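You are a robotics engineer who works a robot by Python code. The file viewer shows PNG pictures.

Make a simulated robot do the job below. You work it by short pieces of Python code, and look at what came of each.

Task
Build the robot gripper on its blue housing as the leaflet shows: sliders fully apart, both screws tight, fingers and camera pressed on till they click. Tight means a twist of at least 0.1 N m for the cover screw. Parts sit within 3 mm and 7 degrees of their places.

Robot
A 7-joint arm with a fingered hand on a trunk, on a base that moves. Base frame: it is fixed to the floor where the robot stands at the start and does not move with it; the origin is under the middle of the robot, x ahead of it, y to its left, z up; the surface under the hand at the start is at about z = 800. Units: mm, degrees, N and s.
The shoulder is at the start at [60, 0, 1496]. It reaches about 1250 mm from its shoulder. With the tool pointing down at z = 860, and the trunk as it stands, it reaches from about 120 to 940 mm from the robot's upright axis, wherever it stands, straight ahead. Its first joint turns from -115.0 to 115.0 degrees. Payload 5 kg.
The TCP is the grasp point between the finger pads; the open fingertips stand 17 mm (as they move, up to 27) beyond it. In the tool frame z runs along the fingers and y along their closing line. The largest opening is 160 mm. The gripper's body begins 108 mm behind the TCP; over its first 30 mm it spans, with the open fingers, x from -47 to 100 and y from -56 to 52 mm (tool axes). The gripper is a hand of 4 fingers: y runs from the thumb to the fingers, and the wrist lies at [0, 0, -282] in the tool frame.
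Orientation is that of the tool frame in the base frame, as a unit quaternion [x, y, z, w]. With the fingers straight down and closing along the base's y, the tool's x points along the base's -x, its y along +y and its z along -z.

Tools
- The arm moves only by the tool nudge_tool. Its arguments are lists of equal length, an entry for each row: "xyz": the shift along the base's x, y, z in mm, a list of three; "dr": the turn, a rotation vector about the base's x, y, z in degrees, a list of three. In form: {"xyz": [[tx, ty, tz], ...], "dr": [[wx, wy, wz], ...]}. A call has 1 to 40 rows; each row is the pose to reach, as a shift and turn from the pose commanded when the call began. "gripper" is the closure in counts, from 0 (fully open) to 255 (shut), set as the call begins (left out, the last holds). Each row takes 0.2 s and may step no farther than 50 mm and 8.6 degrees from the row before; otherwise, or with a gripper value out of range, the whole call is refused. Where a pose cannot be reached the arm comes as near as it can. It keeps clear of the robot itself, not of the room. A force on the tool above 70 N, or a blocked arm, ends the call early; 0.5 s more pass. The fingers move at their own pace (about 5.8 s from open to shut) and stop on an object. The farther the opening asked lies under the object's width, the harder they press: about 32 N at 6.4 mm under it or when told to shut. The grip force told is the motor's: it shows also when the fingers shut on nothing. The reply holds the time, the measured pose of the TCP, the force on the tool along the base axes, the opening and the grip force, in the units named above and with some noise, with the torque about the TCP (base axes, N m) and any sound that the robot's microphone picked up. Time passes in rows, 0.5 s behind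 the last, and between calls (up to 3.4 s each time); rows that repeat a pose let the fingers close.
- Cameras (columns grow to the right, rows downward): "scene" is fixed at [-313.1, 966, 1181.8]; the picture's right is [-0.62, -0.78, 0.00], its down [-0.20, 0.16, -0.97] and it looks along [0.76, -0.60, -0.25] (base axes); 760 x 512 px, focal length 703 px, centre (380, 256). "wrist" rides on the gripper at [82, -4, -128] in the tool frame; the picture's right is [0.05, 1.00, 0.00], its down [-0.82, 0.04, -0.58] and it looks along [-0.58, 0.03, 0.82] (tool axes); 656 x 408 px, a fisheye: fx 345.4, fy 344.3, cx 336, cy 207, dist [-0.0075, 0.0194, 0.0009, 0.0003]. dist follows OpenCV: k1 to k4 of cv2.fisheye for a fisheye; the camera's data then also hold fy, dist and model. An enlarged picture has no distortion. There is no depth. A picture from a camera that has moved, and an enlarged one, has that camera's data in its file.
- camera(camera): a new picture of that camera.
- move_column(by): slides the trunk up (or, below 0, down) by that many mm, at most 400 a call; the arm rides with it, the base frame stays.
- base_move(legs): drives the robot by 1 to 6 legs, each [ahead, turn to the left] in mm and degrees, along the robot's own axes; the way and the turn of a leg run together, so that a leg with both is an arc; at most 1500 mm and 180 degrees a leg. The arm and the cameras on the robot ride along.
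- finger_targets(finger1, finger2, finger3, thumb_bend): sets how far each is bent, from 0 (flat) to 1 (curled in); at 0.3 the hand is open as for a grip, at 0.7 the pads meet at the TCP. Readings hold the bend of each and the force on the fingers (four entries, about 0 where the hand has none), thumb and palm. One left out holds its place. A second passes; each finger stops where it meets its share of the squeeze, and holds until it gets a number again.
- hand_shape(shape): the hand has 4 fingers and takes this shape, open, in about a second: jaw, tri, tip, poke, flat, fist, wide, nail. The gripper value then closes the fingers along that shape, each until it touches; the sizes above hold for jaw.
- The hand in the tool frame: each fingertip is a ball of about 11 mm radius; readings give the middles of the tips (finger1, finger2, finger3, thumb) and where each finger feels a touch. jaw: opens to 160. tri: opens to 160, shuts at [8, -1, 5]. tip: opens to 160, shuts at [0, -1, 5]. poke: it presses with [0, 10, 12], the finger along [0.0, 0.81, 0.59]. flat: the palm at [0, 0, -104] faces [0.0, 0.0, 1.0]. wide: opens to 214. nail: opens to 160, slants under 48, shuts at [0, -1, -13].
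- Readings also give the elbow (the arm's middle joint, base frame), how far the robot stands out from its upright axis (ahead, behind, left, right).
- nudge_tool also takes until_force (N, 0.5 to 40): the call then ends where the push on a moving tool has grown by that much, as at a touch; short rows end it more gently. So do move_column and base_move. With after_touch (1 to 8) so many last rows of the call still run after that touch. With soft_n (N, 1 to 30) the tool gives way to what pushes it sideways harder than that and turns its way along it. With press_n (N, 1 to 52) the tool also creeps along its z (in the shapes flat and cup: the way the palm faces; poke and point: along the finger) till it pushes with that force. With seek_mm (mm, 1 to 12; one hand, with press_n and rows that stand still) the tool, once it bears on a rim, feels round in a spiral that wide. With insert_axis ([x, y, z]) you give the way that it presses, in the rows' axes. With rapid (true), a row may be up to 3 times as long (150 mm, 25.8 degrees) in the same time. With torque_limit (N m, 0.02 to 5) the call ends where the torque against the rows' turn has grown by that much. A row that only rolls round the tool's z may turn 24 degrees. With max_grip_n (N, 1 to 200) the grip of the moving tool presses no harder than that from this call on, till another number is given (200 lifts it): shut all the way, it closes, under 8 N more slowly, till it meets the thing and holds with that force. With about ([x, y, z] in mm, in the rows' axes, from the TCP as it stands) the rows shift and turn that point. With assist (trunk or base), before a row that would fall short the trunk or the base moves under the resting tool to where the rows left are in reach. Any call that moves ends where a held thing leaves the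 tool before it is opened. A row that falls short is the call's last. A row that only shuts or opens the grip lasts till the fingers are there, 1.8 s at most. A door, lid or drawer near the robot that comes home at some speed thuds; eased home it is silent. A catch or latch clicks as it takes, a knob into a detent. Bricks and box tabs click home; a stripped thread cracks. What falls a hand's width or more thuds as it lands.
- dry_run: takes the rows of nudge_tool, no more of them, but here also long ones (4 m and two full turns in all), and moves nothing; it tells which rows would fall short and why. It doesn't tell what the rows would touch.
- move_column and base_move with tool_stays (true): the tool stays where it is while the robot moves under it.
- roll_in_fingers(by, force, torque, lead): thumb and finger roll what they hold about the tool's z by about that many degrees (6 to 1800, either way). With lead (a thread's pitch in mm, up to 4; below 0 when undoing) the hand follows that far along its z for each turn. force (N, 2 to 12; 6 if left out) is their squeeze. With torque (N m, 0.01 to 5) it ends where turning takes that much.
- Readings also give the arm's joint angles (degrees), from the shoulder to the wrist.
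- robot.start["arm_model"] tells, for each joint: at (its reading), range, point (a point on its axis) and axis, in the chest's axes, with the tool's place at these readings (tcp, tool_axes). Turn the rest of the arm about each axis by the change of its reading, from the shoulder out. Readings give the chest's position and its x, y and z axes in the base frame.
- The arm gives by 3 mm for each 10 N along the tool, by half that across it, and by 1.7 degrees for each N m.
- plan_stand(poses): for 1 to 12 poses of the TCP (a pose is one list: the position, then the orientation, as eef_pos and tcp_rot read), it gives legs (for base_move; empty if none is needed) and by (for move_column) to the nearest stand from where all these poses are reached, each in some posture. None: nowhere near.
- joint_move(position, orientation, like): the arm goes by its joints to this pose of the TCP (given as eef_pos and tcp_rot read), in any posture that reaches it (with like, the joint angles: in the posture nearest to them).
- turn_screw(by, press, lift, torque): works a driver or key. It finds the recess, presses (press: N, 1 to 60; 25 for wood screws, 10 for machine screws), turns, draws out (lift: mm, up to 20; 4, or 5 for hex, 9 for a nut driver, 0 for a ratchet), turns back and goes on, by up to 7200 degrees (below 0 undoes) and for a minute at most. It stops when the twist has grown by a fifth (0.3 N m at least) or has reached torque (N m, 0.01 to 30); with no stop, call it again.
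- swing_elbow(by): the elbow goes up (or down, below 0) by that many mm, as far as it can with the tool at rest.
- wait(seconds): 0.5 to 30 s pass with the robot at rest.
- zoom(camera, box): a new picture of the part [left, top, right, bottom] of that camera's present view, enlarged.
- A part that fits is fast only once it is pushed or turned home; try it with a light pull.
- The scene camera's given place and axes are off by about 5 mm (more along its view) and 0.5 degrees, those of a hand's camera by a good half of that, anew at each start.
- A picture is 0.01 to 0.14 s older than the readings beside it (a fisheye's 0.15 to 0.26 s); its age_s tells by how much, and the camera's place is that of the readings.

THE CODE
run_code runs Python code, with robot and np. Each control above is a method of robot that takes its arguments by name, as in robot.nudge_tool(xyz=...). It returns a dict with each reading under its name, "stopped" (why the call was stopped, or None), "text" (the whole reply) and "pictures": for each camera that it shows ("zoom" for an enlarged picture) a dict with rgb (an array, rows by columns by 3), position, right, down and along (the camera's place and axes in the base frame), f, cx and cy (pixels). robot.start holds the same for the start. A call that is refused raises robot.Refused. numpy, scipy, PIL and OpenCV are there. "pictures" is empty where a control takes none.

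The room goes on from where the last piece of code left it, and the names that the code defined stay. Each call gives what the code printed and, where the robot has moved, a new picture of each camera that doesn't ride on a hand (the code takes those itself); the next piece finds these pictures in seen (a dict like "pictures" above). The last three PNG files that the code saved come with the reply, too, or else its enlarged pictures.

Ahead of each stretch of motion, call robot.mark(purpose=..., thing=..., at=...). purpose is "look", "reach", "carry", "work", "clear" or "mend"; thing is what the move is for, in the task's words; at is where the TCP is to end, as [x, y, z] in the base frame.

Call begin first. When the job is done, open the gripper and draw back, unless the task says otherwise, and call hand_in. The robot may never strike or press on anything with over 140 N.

Request:
begin()

```text
The code runs in /workdir/runs/start0.
time: 0.0
eef_pos: [607.4, 80.2, 1161.7]
tcp_rot: [0.0, 1.0, 0.0, 0.0]
wrist_force: [-0.2, 0.3, 0.2]
torque: [-0.02, -0.01, 0.02]
finger_gap: 160.3
grasp_force: 0.1
shape: jaw
bend: [0.3, 0.3, 0.3, 0.3]
finger forces: [0.1, 0.0, 0.1, 0.1, 0.1, 0.0]
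fingertips: [[29.3, 90.3, 6.4], [0.1, 90.1, 6.6], [-30.4, 90.3, 8.1], [0.2, -92.1, 4.5]]
joint angles: [-10.3, 38.9, -2.4, 120.1, 4.2, 21.1, -85.5]
elbow: [399.8, 61.0, 1855.4]
trunk travel left (down, up): [-851.0, 139.0]
robot x, y, heading: [0.7, -1.3, -0.1]
stands out: [662.0, 310.0, 422.0, 350.0]
chest position: [-0.0, -1.3, 1495.8]
chest axes: [[1.0, 0.0, -0.0001], [0.0, 1.0, -0.0001], [0.0001, 0.0001, 1.0]]
at 0 s; pictures: scene
```

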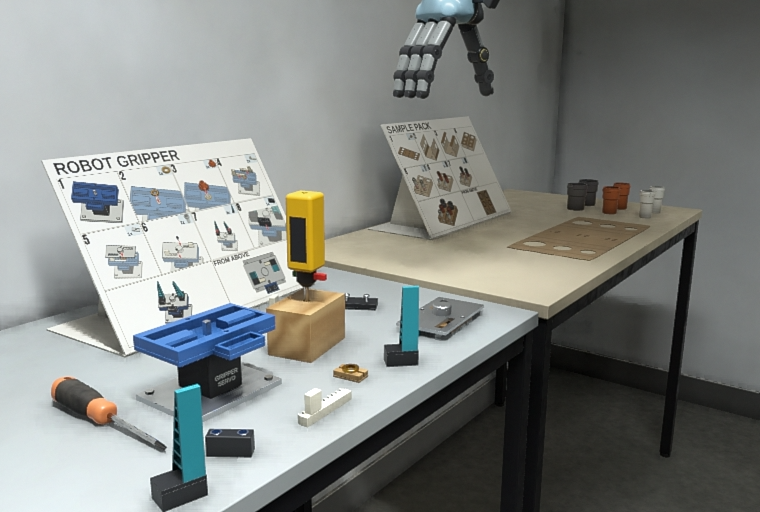

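```python
from PIL import Image
import json
print({k:v for k,v in robot.start.items() if k not in('pictures','text')})
def save(p,name,scale=1):
    im=Image.fromarray(p['rgb'])
    if scale!=1: im=im.resize((int(im.width*scale),int(im.height*scale)),Image.LANCZOS)
    im.save(name)
r=robot.zoom(camera='scene',box=[30,130,310,330]); p=r['pictures']['zoom']; print(p['rgb'].shape,{k:v for k,v in p.items() if k!='rgb'}); save(p,'a.png',1.5)
r=robot.camera(camera='wrist'); p=r['pictures']['wrist']; print({k:v for k,v in p.items() if k!='rgb'}); save(p,'b.png',2)
```

```text
{'stopped': None, 'time': 0.0, 'eef_pos': [607.4, 80.2, 1161.7], 'tcp_rot': [0.0, 1.0, 0.0, 0.0], 'wrist_force': [-0.2, 0.3, 0.2], 'torque': [-0.02, -0.01, 0.02], 'finger_gap': 160.3, 'grasp_force': 0.1, 'shape': 'jaw', 'bend': [0.3, 0.3, 0.3, 0.3], 'finger forces': [0.1, 0.0, 0.1, 0.1, 0.1, 0.0], 'fingertips': [[29.3, 90.3, 6.4], [0.1, 90.1, 6.6], [-30.4, 90.3, 8.1], [0.2, -92.1, 4.5]], 'joint angles': [-10.3, 38.9, -2.4, 120.1, 4.2, 21.1, -85.5], 'elbow': [399.8, 61.0, 1855.4], 'trunk travel left (down, up)': [-851.0, 139.0], 'robot x, y, heading': [0.7, -1.3, -0.1], 'stands out': [662.0, 310.0, 422.0, 350.0], 'chest position': [-0.0, -1.3, 1495.8], 'chest axes': [[1.0, 0.0, -0.0001], [0.0, 1.0, -0.0001], [0.0001, 0.0001, 1.0]], 'arm_model': {'at': [-10.31, 38.88, -2.4, 120.11, 4.19, 21.09, -85.46], 'range': [[-112.0, 112.0], [-18.0, 155.0], [-147.0, 147.0], [2.0, 147.0], [-164.0, 164.0], [-115.0, 115.0], [-172.0, 172.0]], 'point': [[59.9, -0.2, -99.9], [59.9, -0.2, 0.1], [152.3, 16.6, 116.7], [401.5, 60.1, 361.6], [494.2, 70.6, 239.6], [606.6, 79.6, -52.8], [606.7, 79.6, -122.8]], 'axis': [[0.0001, 0.0001, -1.0], [-0.179, 0.9838, 0.0001], [0.6175, 0.1123, 0.7785], [-0.1469, 0.9888, -0.0261], [0.3588,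 0.0286, -0.933], [-0.0791, 0.9969, 0.0002], [0.0001, 0.0002, -1.0]], 'slides': [False, False, False, False, False, False, False], 'tcp': [606.7, 79.7, -334.5], 'tool_axes': [[-1.0, 0.0, -0.0001], [0.0, 1.0, 0.0002], [0.0001, 0.0002, -1.0]]}}
(512, 760, 3) {'position': array([-313.1,  966. , 1181.8]), 'right': array([-0.6236, -0.7818,  0.    ]), 'down': array([-0.1962,  0.1565, -0.968 ]), 'along': array([ 0.7567, -0.6036, -0.251 ]), 'f': 1800.6, 'cx': 917.6, 'cy': 322.6, 'age_s': 0.021}
{'position': array([ 526.3,   76.5, 1288.4]), 'right': array([-0.0517,  0.9987, -0.001 ]), 'down': array([0.8161, 0.0428, 0.5763]), 'along': array([ 0.5756,  0.029 , -0.8172]), 'f': 345.4, 'cx': 336.0, 'cy': 207.0, 'fy': 344.3, 'dist': array([-0.0075,  0.0194,  0.0009,  0.0003]), 'model': 'fisheye', 'age_s': 0.246}
at 0 s; pictures: a.png, b.png
```

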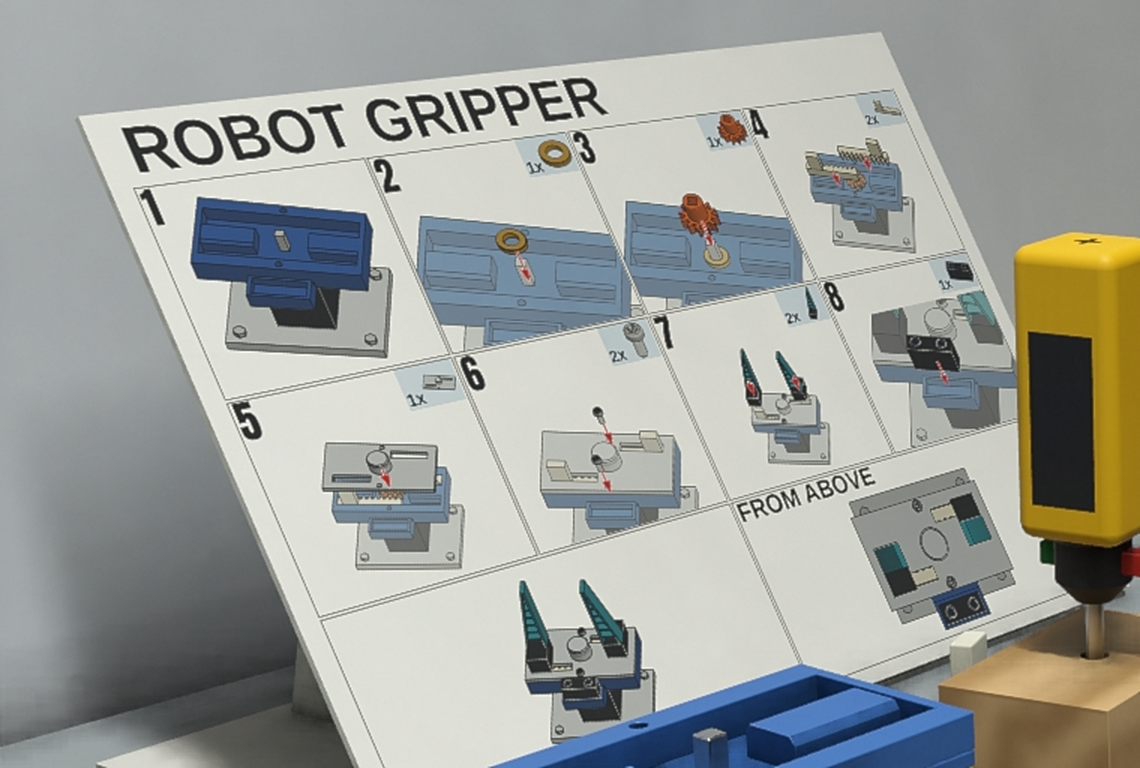

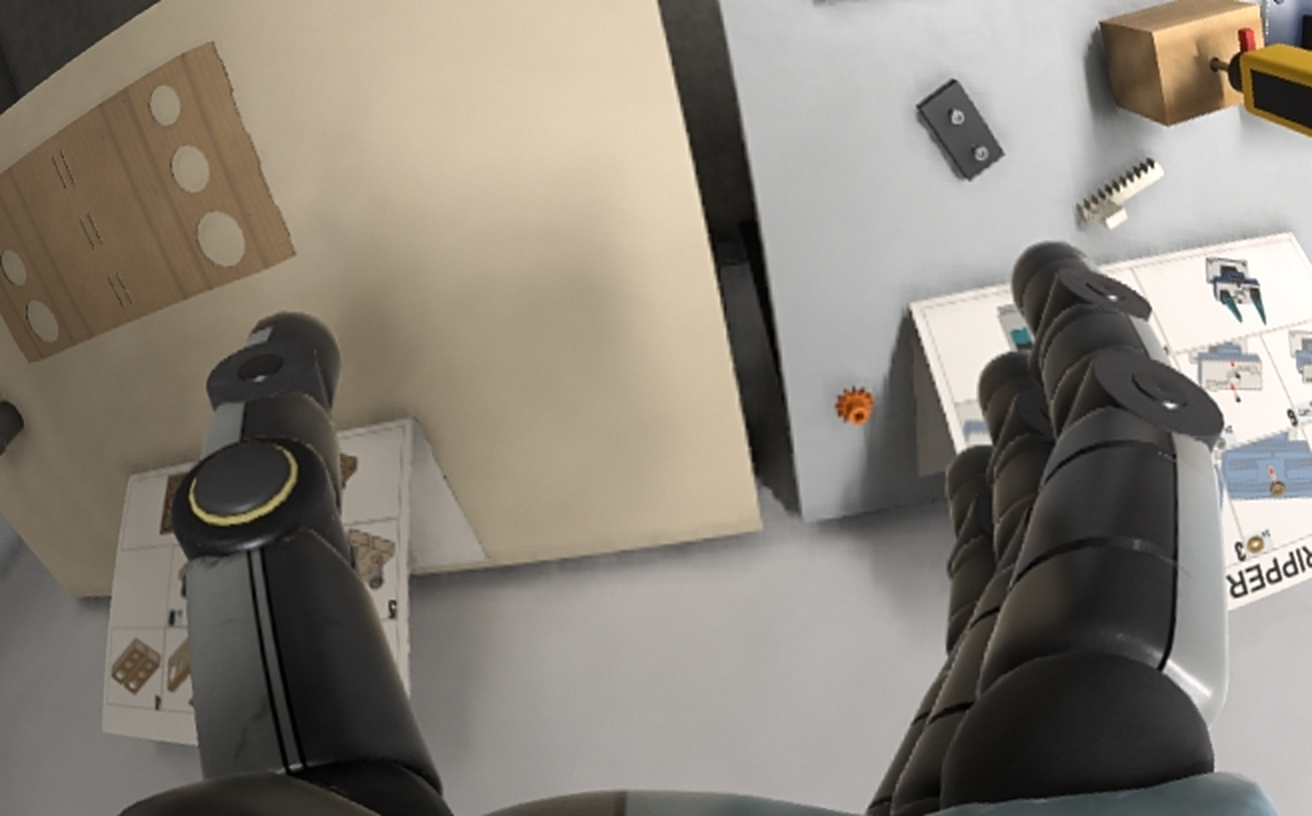

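```python
def Z(box,name,cam='scene',scale=1.5):
    r=robot.zoom(camera=cam,box=box); p=r['pictures']['zoom']; save(p,name,scale); return p
p=Z([55,150,175,231],'a.png')
p=Z([160,145,280,226],'b.png')
p=Z([85,215,205,296],'c.png')
```

```text
at 0 s; pictures: a.png, b.png, c.png
```

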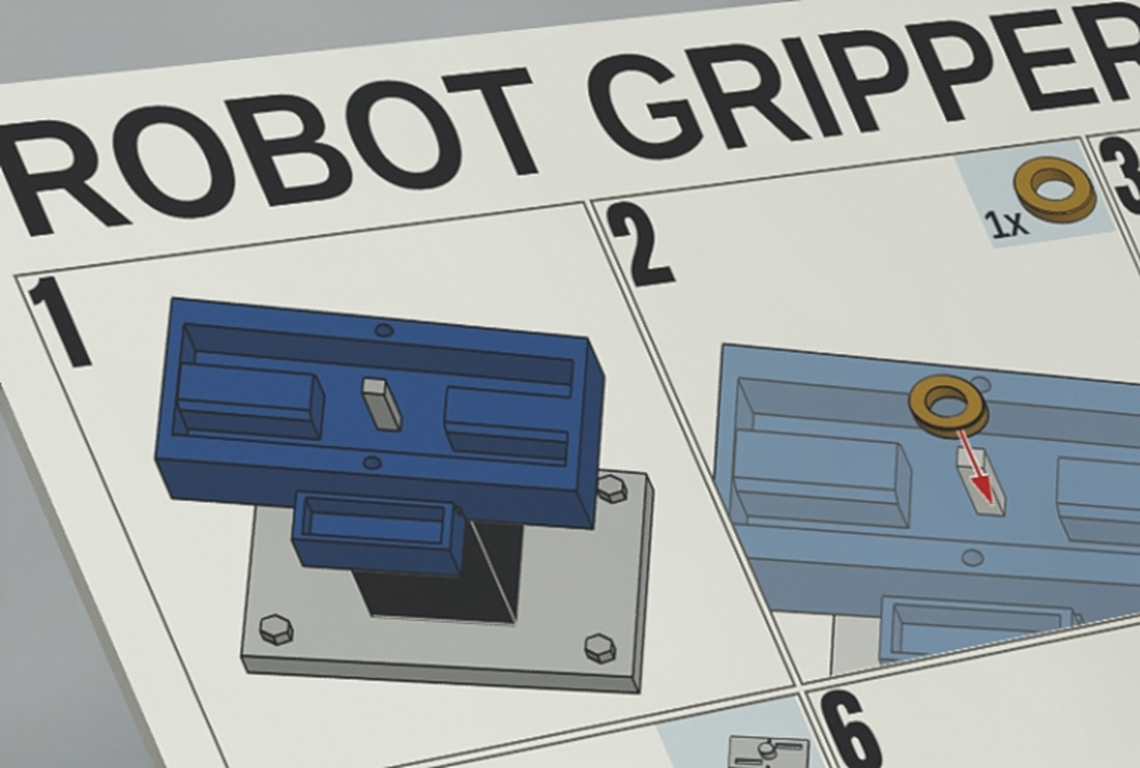

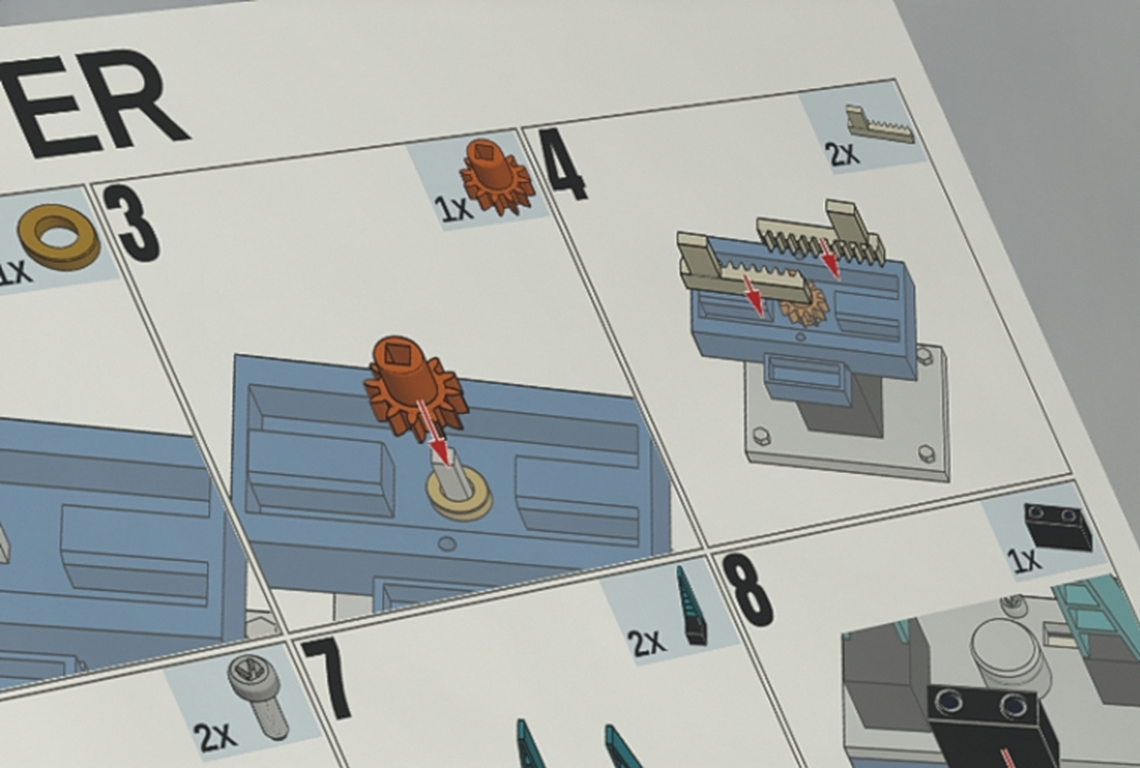

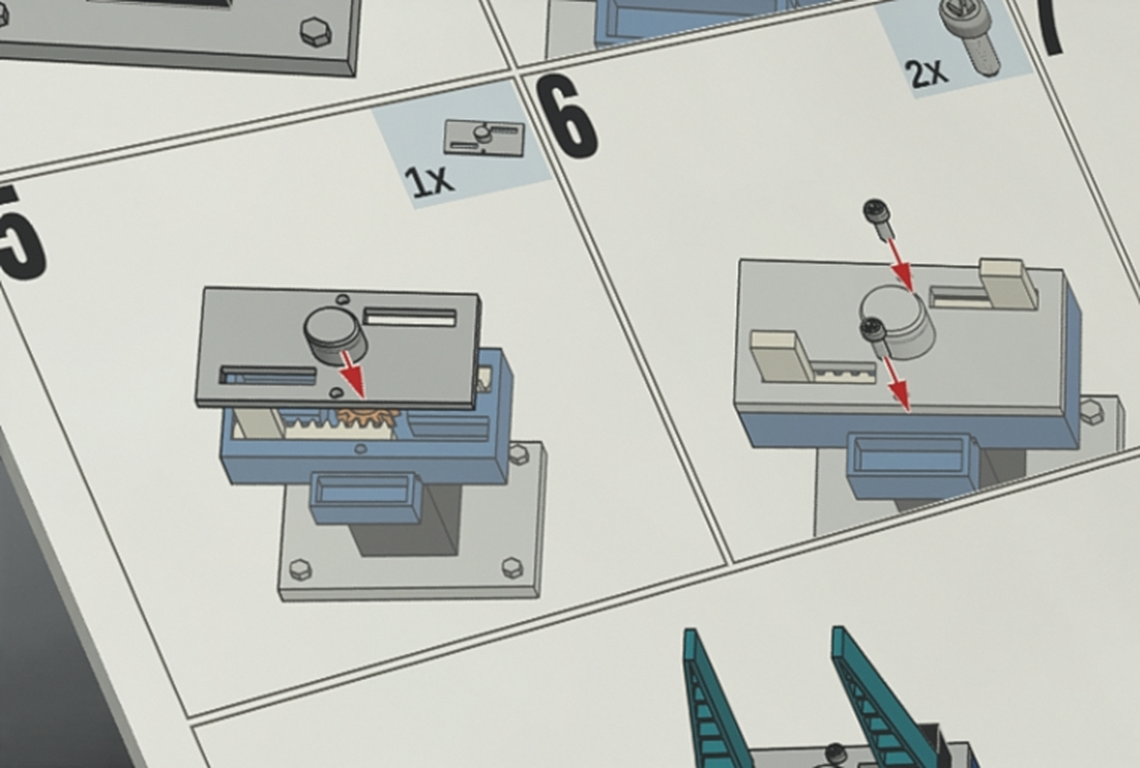

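```python
p=Z([195,190,300,261],'a.png')
p=Z([215,240,305,300],'b.png')
p=Z([130,265,220,325],'c.png')
```

```text
at 0 s; pictures: a.png, b.png, c.png
```

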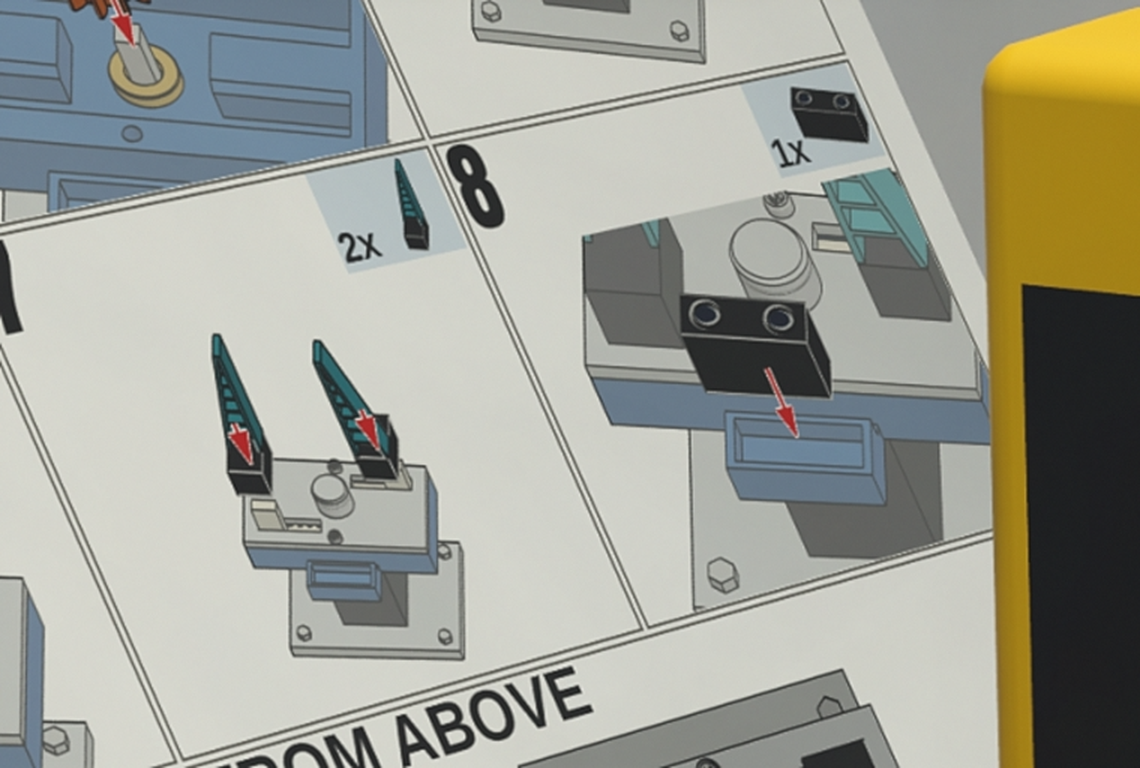

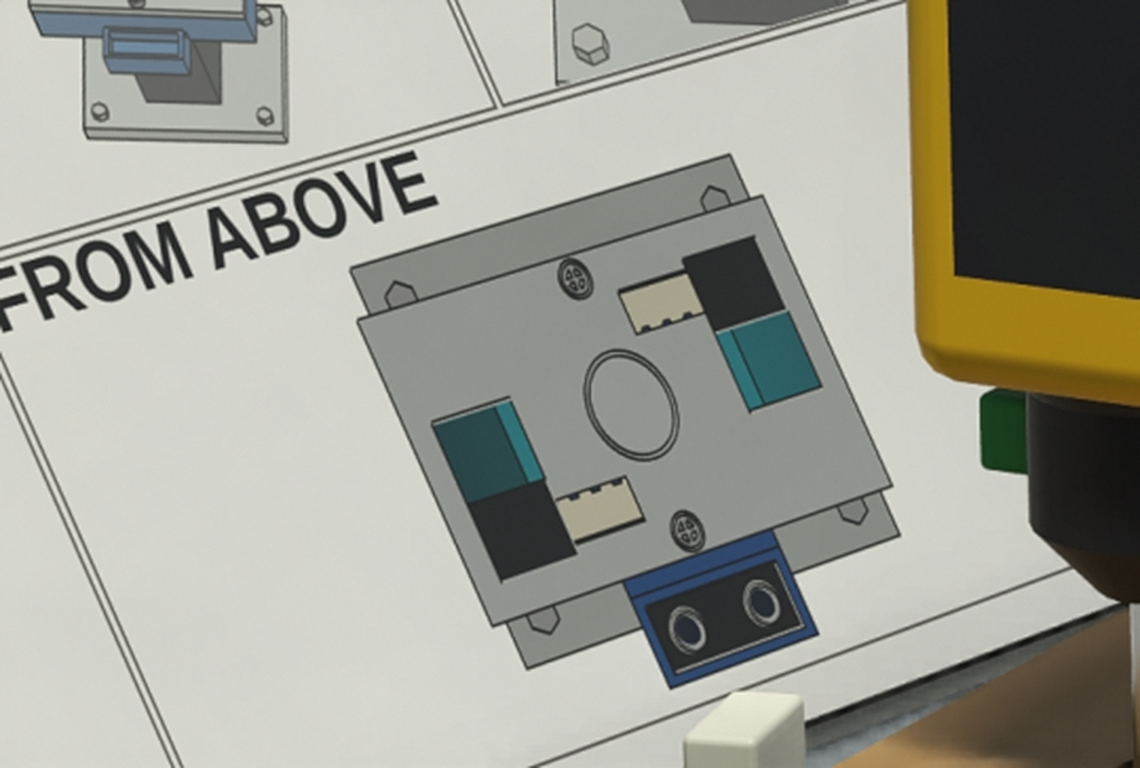

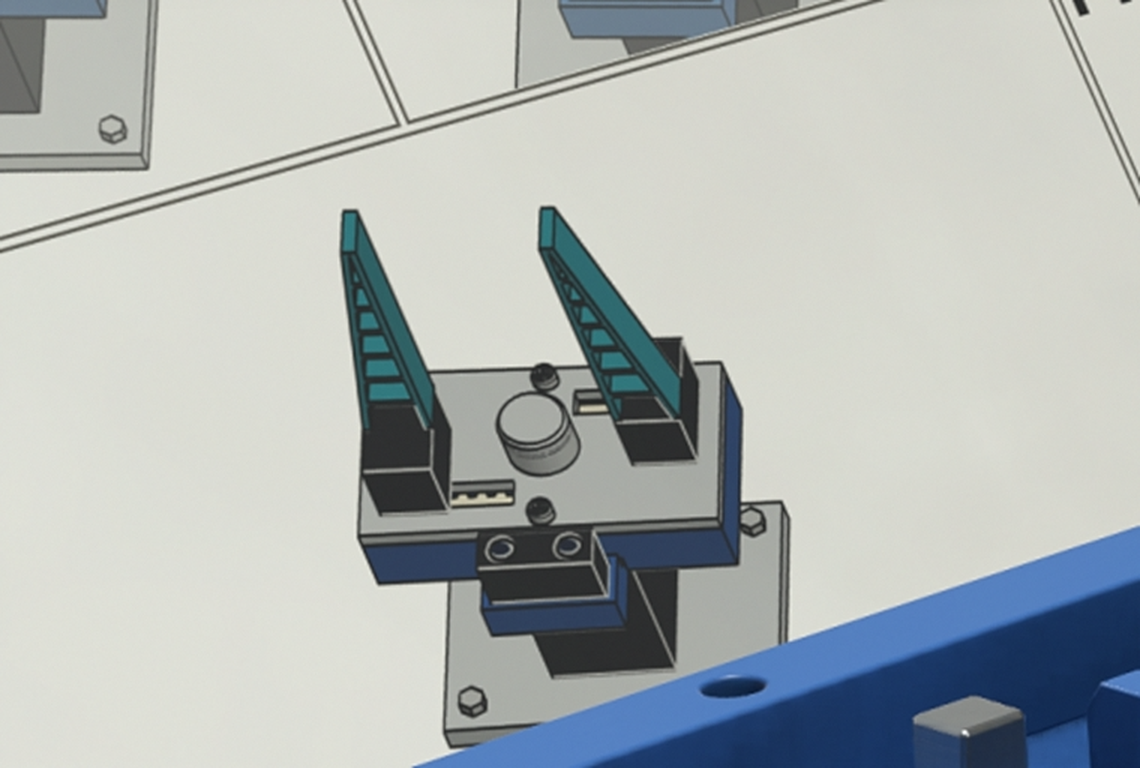

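```python
pH=Z([120,290,300,420],'a.png')
p=Z([270,270,500,430],'b.png')
p=Z([30,360,280,512],'c.png')
```

```text
at 0 s; pictures: a.png, b.png, c.png
```

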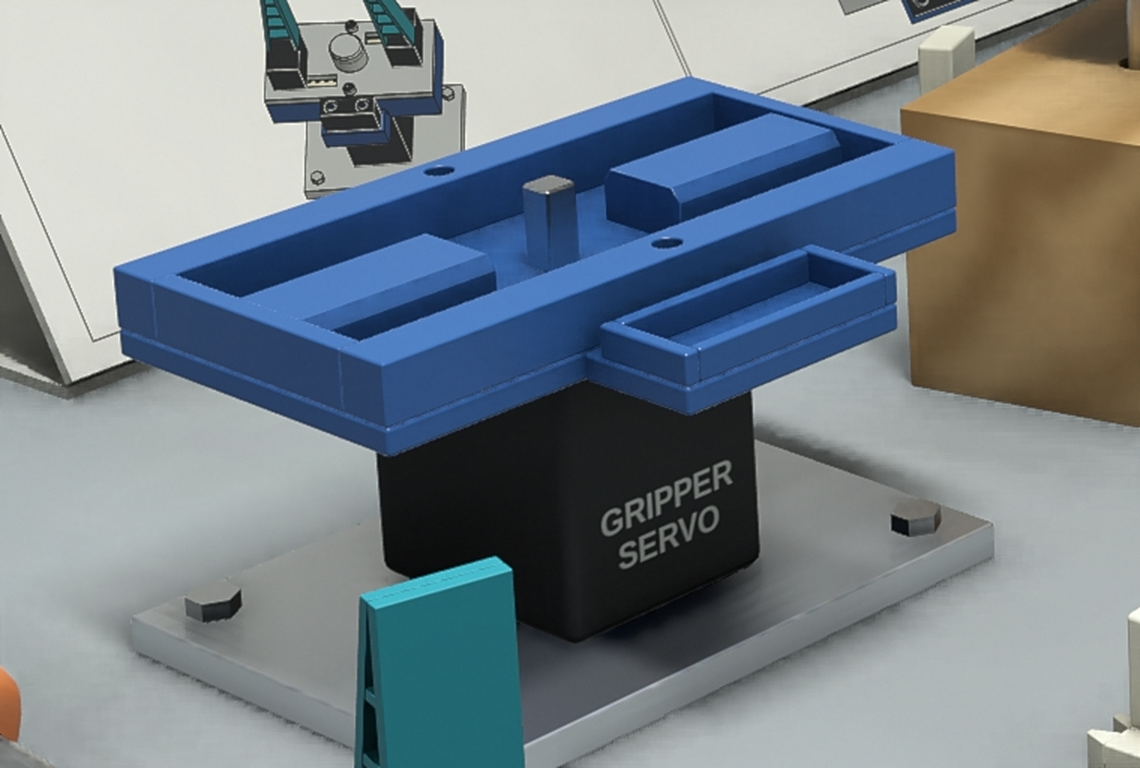

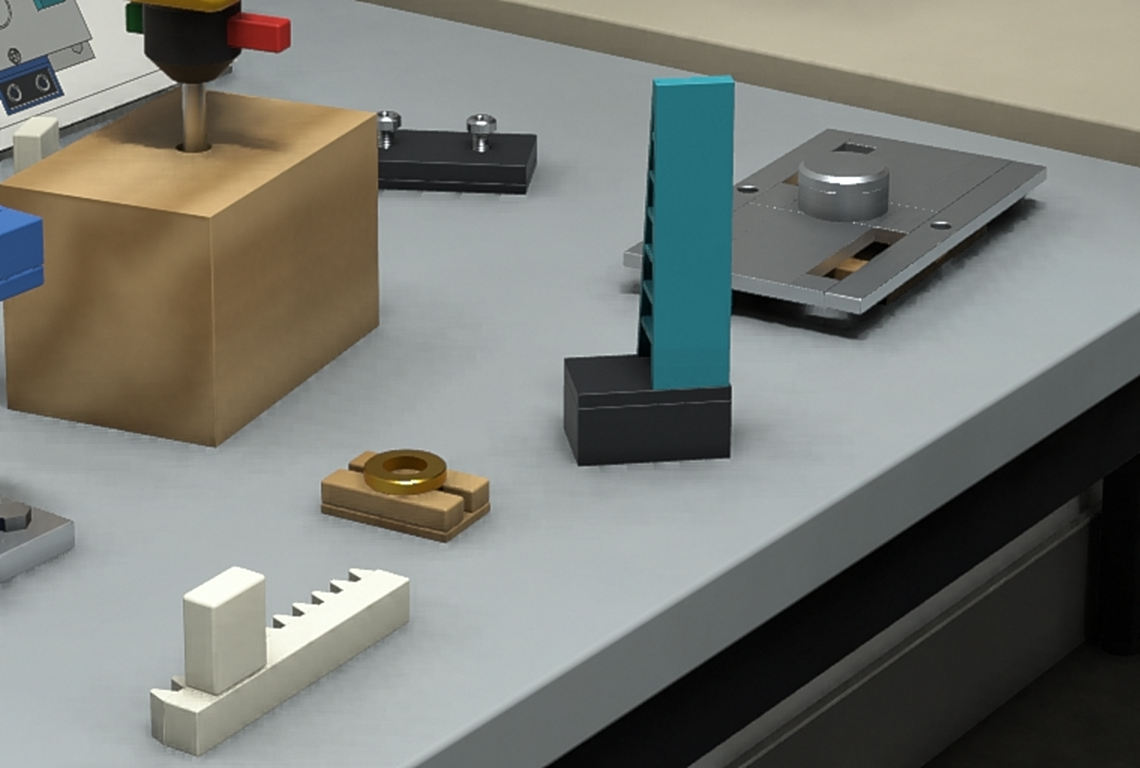

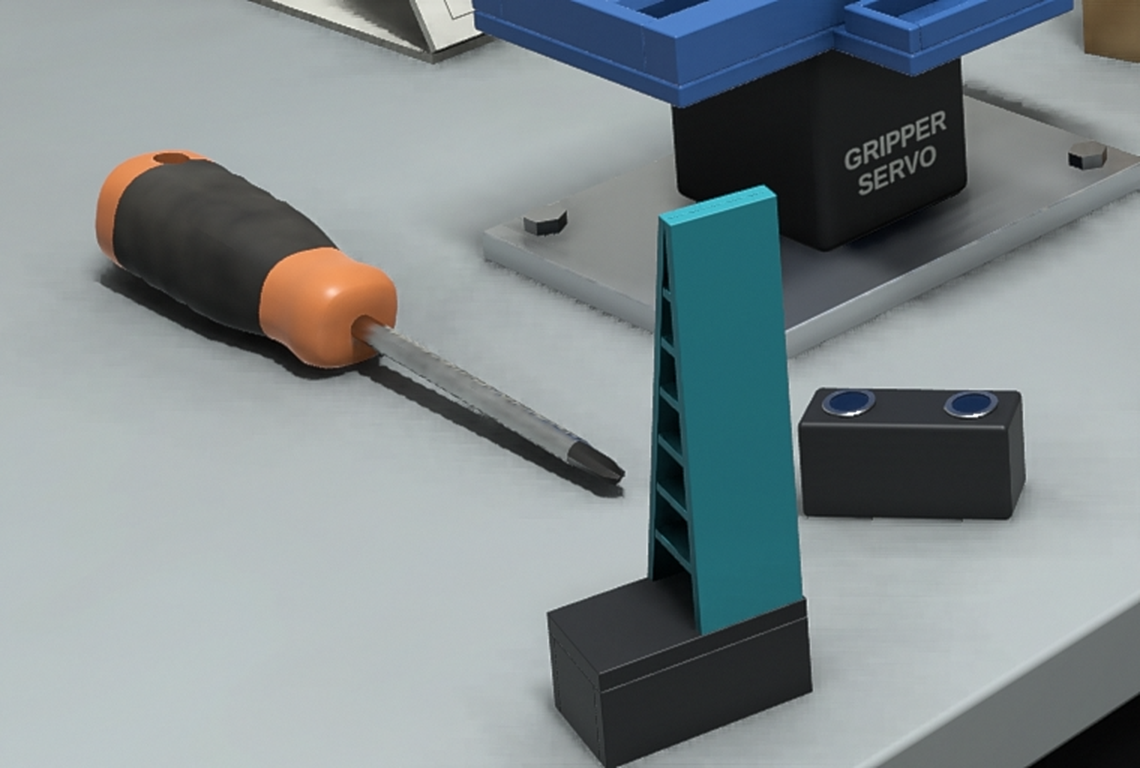

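```python
pD=Z([240,180,380,320],'a.png')
import cv2
from scipy.spatial.transform import Rotation as Rot
S=robot.start['pictures']['scene']
def ray(p,u,v):
    if p.get('model')=='fisheye':
        K=np.array([[p['f'],0,p['cx']],[0,p['fy'],p['cy']],[0,0,1.]])
        x,y=cv2.fisheye.undistortPoints(np.array([[[u,v]]],float),K,np.array(p['dist'],float))[0,0]
    else:
        x=(u-p['cx'])/p['f']; y=(v-p['cy'])/p.get('fy',p['f'])
    d=np.array(p['right'])*x+np.array(p['down'])*y+np.array(p['along'])
    return np.array(p['position'],float),d/np.linalg.norm(d)
def hit(p,u,v,z,s=1):
    o,d=ray(p,(u+.5)/s-.5,(v+.5)/s-.5); return o+d*(z-o[2])/d[2]
def proj(p,X):
    X=np.atleast_2d(np.array(X,float))-np.array(p['position'])
    c=np.stack([X@np.array(p['right']),X@np.array(p['down']),X@np.array(p['along'])],1)
    if p.get('model')=='fisheye':
        r=np.hypot(c[:,0],c[:,1]); th=np.arctan2(r,c[:,2]); k=p['dist']
        td=th*(1+k[0]*th**2+k[1]*th**4+k[2]*th**6+k[3]*th**8)
        return np.stack([p['cx']+p['f']*td*c[:,0]/r,p['cy']+p['fy']*td*c[:,1]/r],1)
    return np.stack([p['cx']+p['f']*c[:,0]/c[:,2],p['cy']+p.get('fy',p['f'])*c[:,1]/c[:,2]],1)
def tri(obs):
    A=np.zeros((3,3));b=np.zeros(3);L=[]
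    for p,u,v,s in obs:
        o,d=ray(p,(u+.5)/s-.5,(v+.5)/s-.5);M=np.eye(3)-np.outer(d,d);A+=M;b+=M@o;L.append((o,M))
    X=np.linalg.solve(A,b); return X,[round(float(np.linalg.norm(M@(X-o))),2) for o,M in L]
np.set_printoptions(precision=2,suppress=True,linewidth=160)
W0=robot.camera(camera='wrist')['pictures']['wrist']
pS=Z([330,280,400,327],'b.png')
pW=Z([420,0,656,147],'c.png',cam='wrist',scale=2)
print({k:v for k,v in pW.items() if k!='rgb'},pW['rgb'].shape)
```

```text
{'position': array([ 526.3,   76.5, 1288.4]), 'right': array([-0.05,  1.  , -0.  ]), 'down': array([0.82, 0.04, 0.58]), 'along': array([ 0.58,  0.03, -0.82]), 'f': 493.2, 'cx': -123.8, 'cy': 625.1, 'age_s': 0.246} (656, 656, 3)
at 0 s; pictures: a.png, b.png, c.png
```

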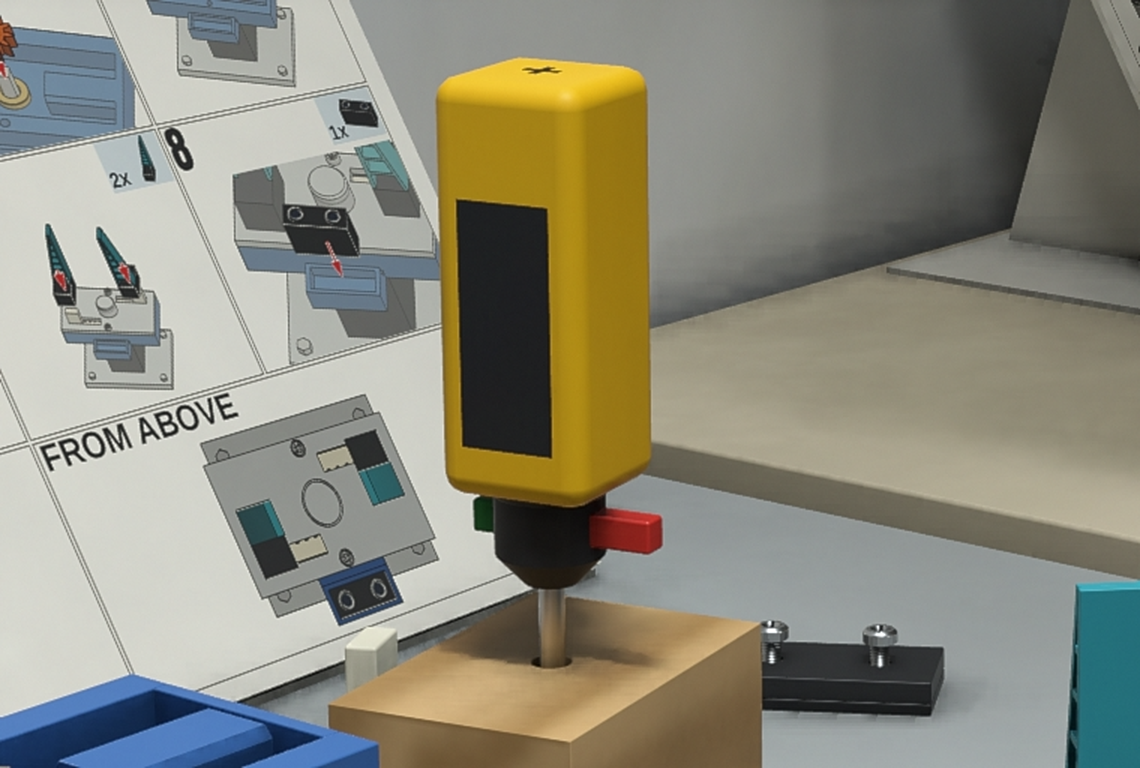

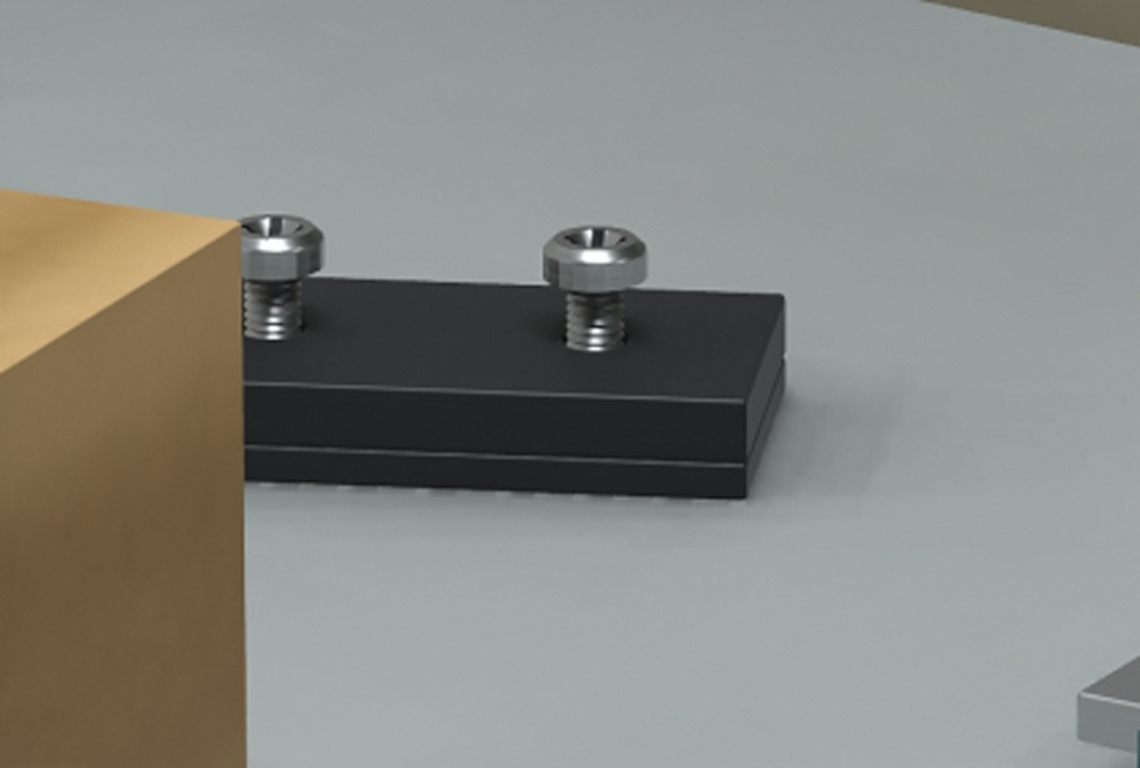

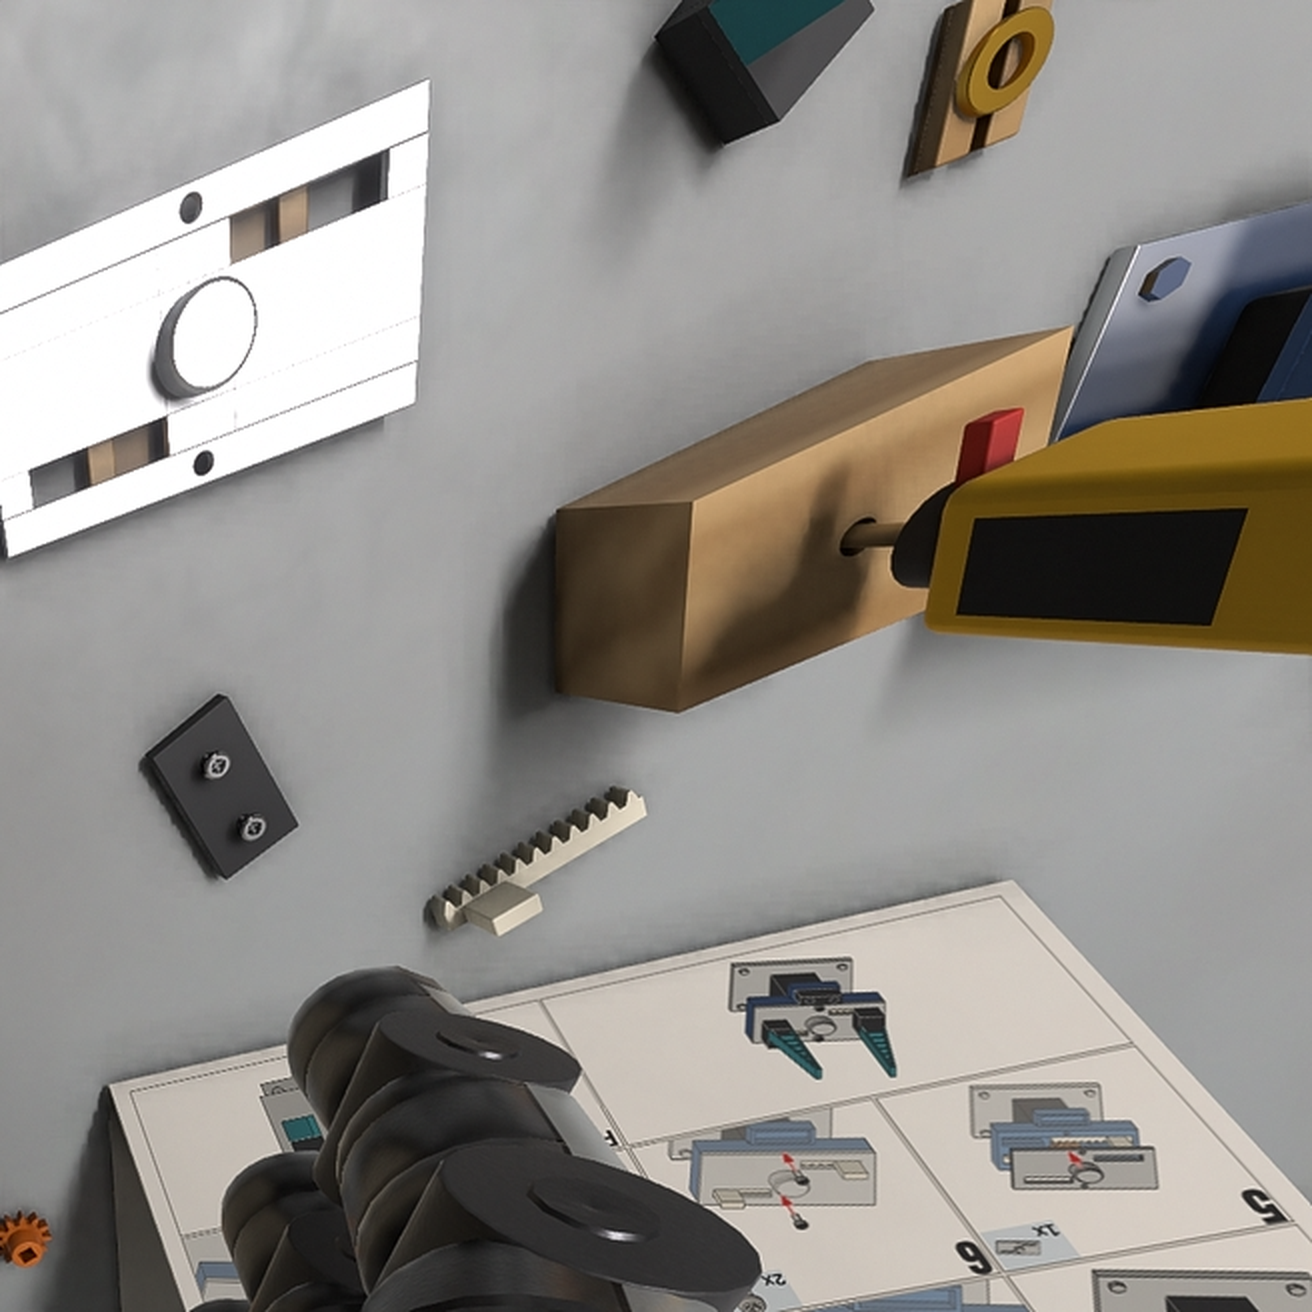

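```python
def hit(p,u,v,z,s=1):
    o,d=ray(p,u/s,v/s); return o+d*(z-o[2])/d[2]
def tri(obs):
    A=np.zeros((3,3));b=np.zeros(3);L=[]
    for p,u,v,s in obs:
        o,d=ray(p,u/s,v/s);M=np.eye(3)-np.outer(d,d);A+=M;b+=M@o;L.append((o,M))
    X=np.linalg.solve(A,b); return X,[round(float(np.linalg.norm(M@(X-o))),2) for o,M in L]
pB=robot.zoom(camera='scene',box=[270,270,500,430])['pictures']['zoom']
pC=robot.zoom(camera='scene',box=[30,360,280,512])['pictures']['zoom']
print('screw1',tri([(pS,595,238,1.5),(pW,217,766,2)]))
print('screw2',tri([(pS,272,226,1.5),(pW,253,828,2)]))
print('block hole',tri([(pD,552,662,1.5),(pW,858,537,2)]))
print('block c',tri([(pD,761,622,1.5),(pW,692,502,2)]))
print('block c',tri([(pD,570,741,1.5),(pW,1073,326,2)]))
print('block bot',tri([(pB,379,324,1.5),(pW,557,511,2)]))
print('washer',tri([(pB,405,466,1.5),(pW,1010,60,2)]))
print('cover knob',tri([(pB,843,166,1.5),(pW,215,333,2)]))
print('cover hole',tri([(pB,941,225,1.5),(pW,191,207,2)]))
print('cover hole',tri([(pB,747,188,1.5),(pW,203,463,2)]))
print('rack post',tri([(pD,372,636,1.5),(pW,518,914,2)]))
```

```text
screw1 (array([588.86, 277.96, 821.23]), [1.96, 1.96])
screw2 (array([612.7 , 301.91, 821.44]), [1.92, 1.92])
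block hole (array([500.47, 453.26, 869.3 ]), [2.25, 2.25])
block c (array([494.07, 390.92, 869.24]), [2.15, 2.15])
block c (array([445.52, 483.39, 869.14]), [2.11, 2.11])
block bot (array([494.28, 391.43, 800.07]), [2.37, 2.37])
washer (array([376.02, 467.49, 812.91]), [1.93, 1.93])
cover knob (array([454.47, 230.75, 828.15]), [1.83, 1.83])
cover hole (array([421.7 , 217.54, 813.61]), [1.83, 1.83])
cover hole (array([488.2 , 242.6 , 814.13]), [1.79, 1.79])
rack post (array([639.73, 426.61, 836.06]), [1.88, 1.88])
at 0 s; pictures: 017_zoom.png, 018_zoom.png
```

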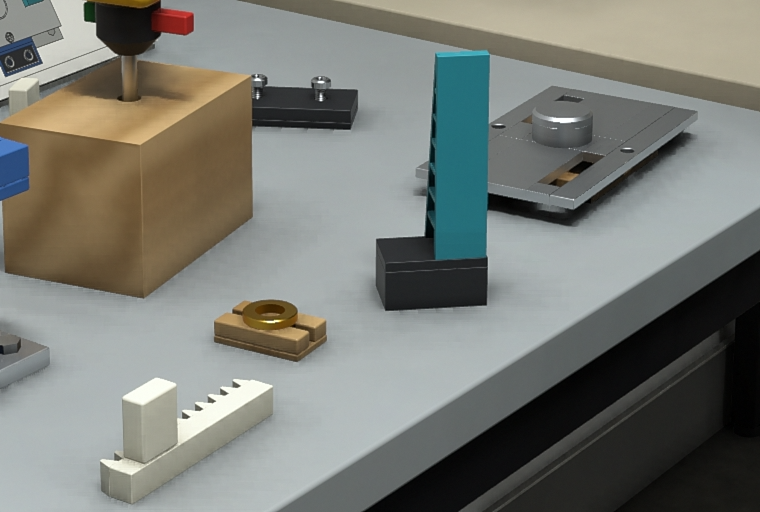

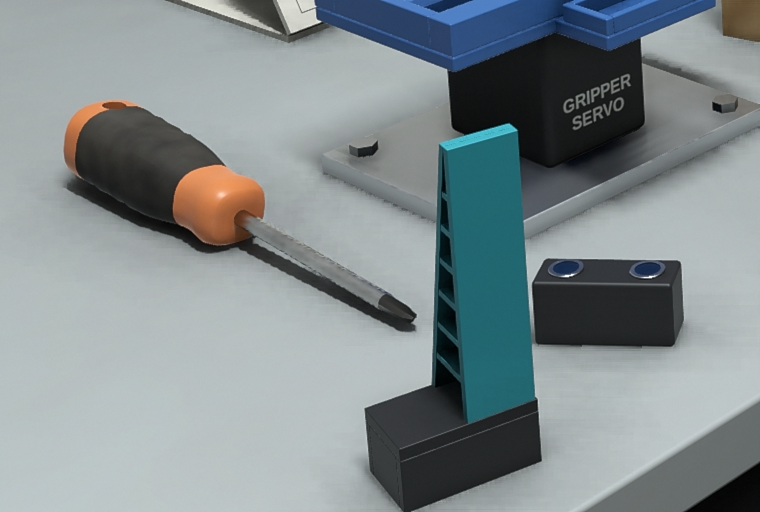

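```python
for n,(u,v) in dict(tab_corner=(538,313),tab_edge=(218,511),leaf_l=(125,356),leaf_back=(47,330),cam=(230,456),fingA=(180,500),fingB=(401,364),rackA=(302,425),rackA2=(351,401),sd_tip=(165,450),sd_h=(55,400),base1=(137,398),base2=(200,425),base3=(281,382)).items():
    print(n,hit(S,u,v,800))
print('gear',hit(W0,855,405,810,2))
for u,v in [(908,302),(1290,234),(918,475),(803,521),(718,0)]: print(hit(W0,u,v,800,2))
# housing
for n,(u,v) in dict(b1=(133,653),b3=(994,556)).items(): print(n,hit(pH,u,v,800,1.5))
try:
    p=Z([560,0,656,80],'a.png',cam='wrist',scale=2); print({k:v for k,v in p.items() if k!='rgb'},p['rgb'].shape); pW2=p
except Exception as e: print(e)
pG=Z([400,180,456,226],'b.png',cam='wrist',scale=1.5);print({k:v for k,v in pG.items() if k!='rgb'},pG['rgb'].shape)
```

```text
tab_corner [383.1   77.65 800.  ]
tab_edge [212.86 733.33 800.  ]
leaf_l [625.03 673.3  800.  ]
leaf_back [802.84 731.17 800.  ]
cam [291.92 681.31 800.  ]
fingA [250.34 753.22 800.  ]
fingB [363.28 389.98 800.  ]
rackA [301.72 587.57 800.  ]
rackA2 [315.65 509.15 800.  ]
sd_tip [345.27 729.04 800.  ]
sd_h [540.88 787.21 800.  ]
base1 [484.45 707.78 800.  ]
base2 [373.12 677.08 800.  ]
base3 [414.99 547.19 800.  ]
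gear [845.53 250.13 810.  ]
[748.86 279.3  800.  ]
[624.04 683.35 800.  ]
[930.34 335.87 800.  ]
[993.9  230.66 800.  ]
[530.65 106.93 800.  ]
b1 [478.38 711.19 800.  ]
b3 [408.87 549.71 800.  ]
{'position': array([ 526.3,   76.5, 1288.4]), 'right': array([-0.05,  1.  , -0.  ]), 'down': array([0.82, 0.04, 0.58]), 'along': array([ 0.58,  0.03, -0.82]), 'f': 841.5, 'cx': -674.2, 'cy': 951.1, 'age_s': 0.246} (656, 656, 3)
{'position': array([ 526.3,   76.5, 1288.4]), 'right': array([-0.05,  1.  , -0.  ]), 'down': array([0.82, 0.04, 0.58]), 'along': array([ 0.58,  0.03, -0.82]), 'f': 2447.2, 'cx': -346.2, 'cy': 357.4, 'age_s': 0.246} (656, 656, 3)
at 0 s; pictures: a.png, b.png
```

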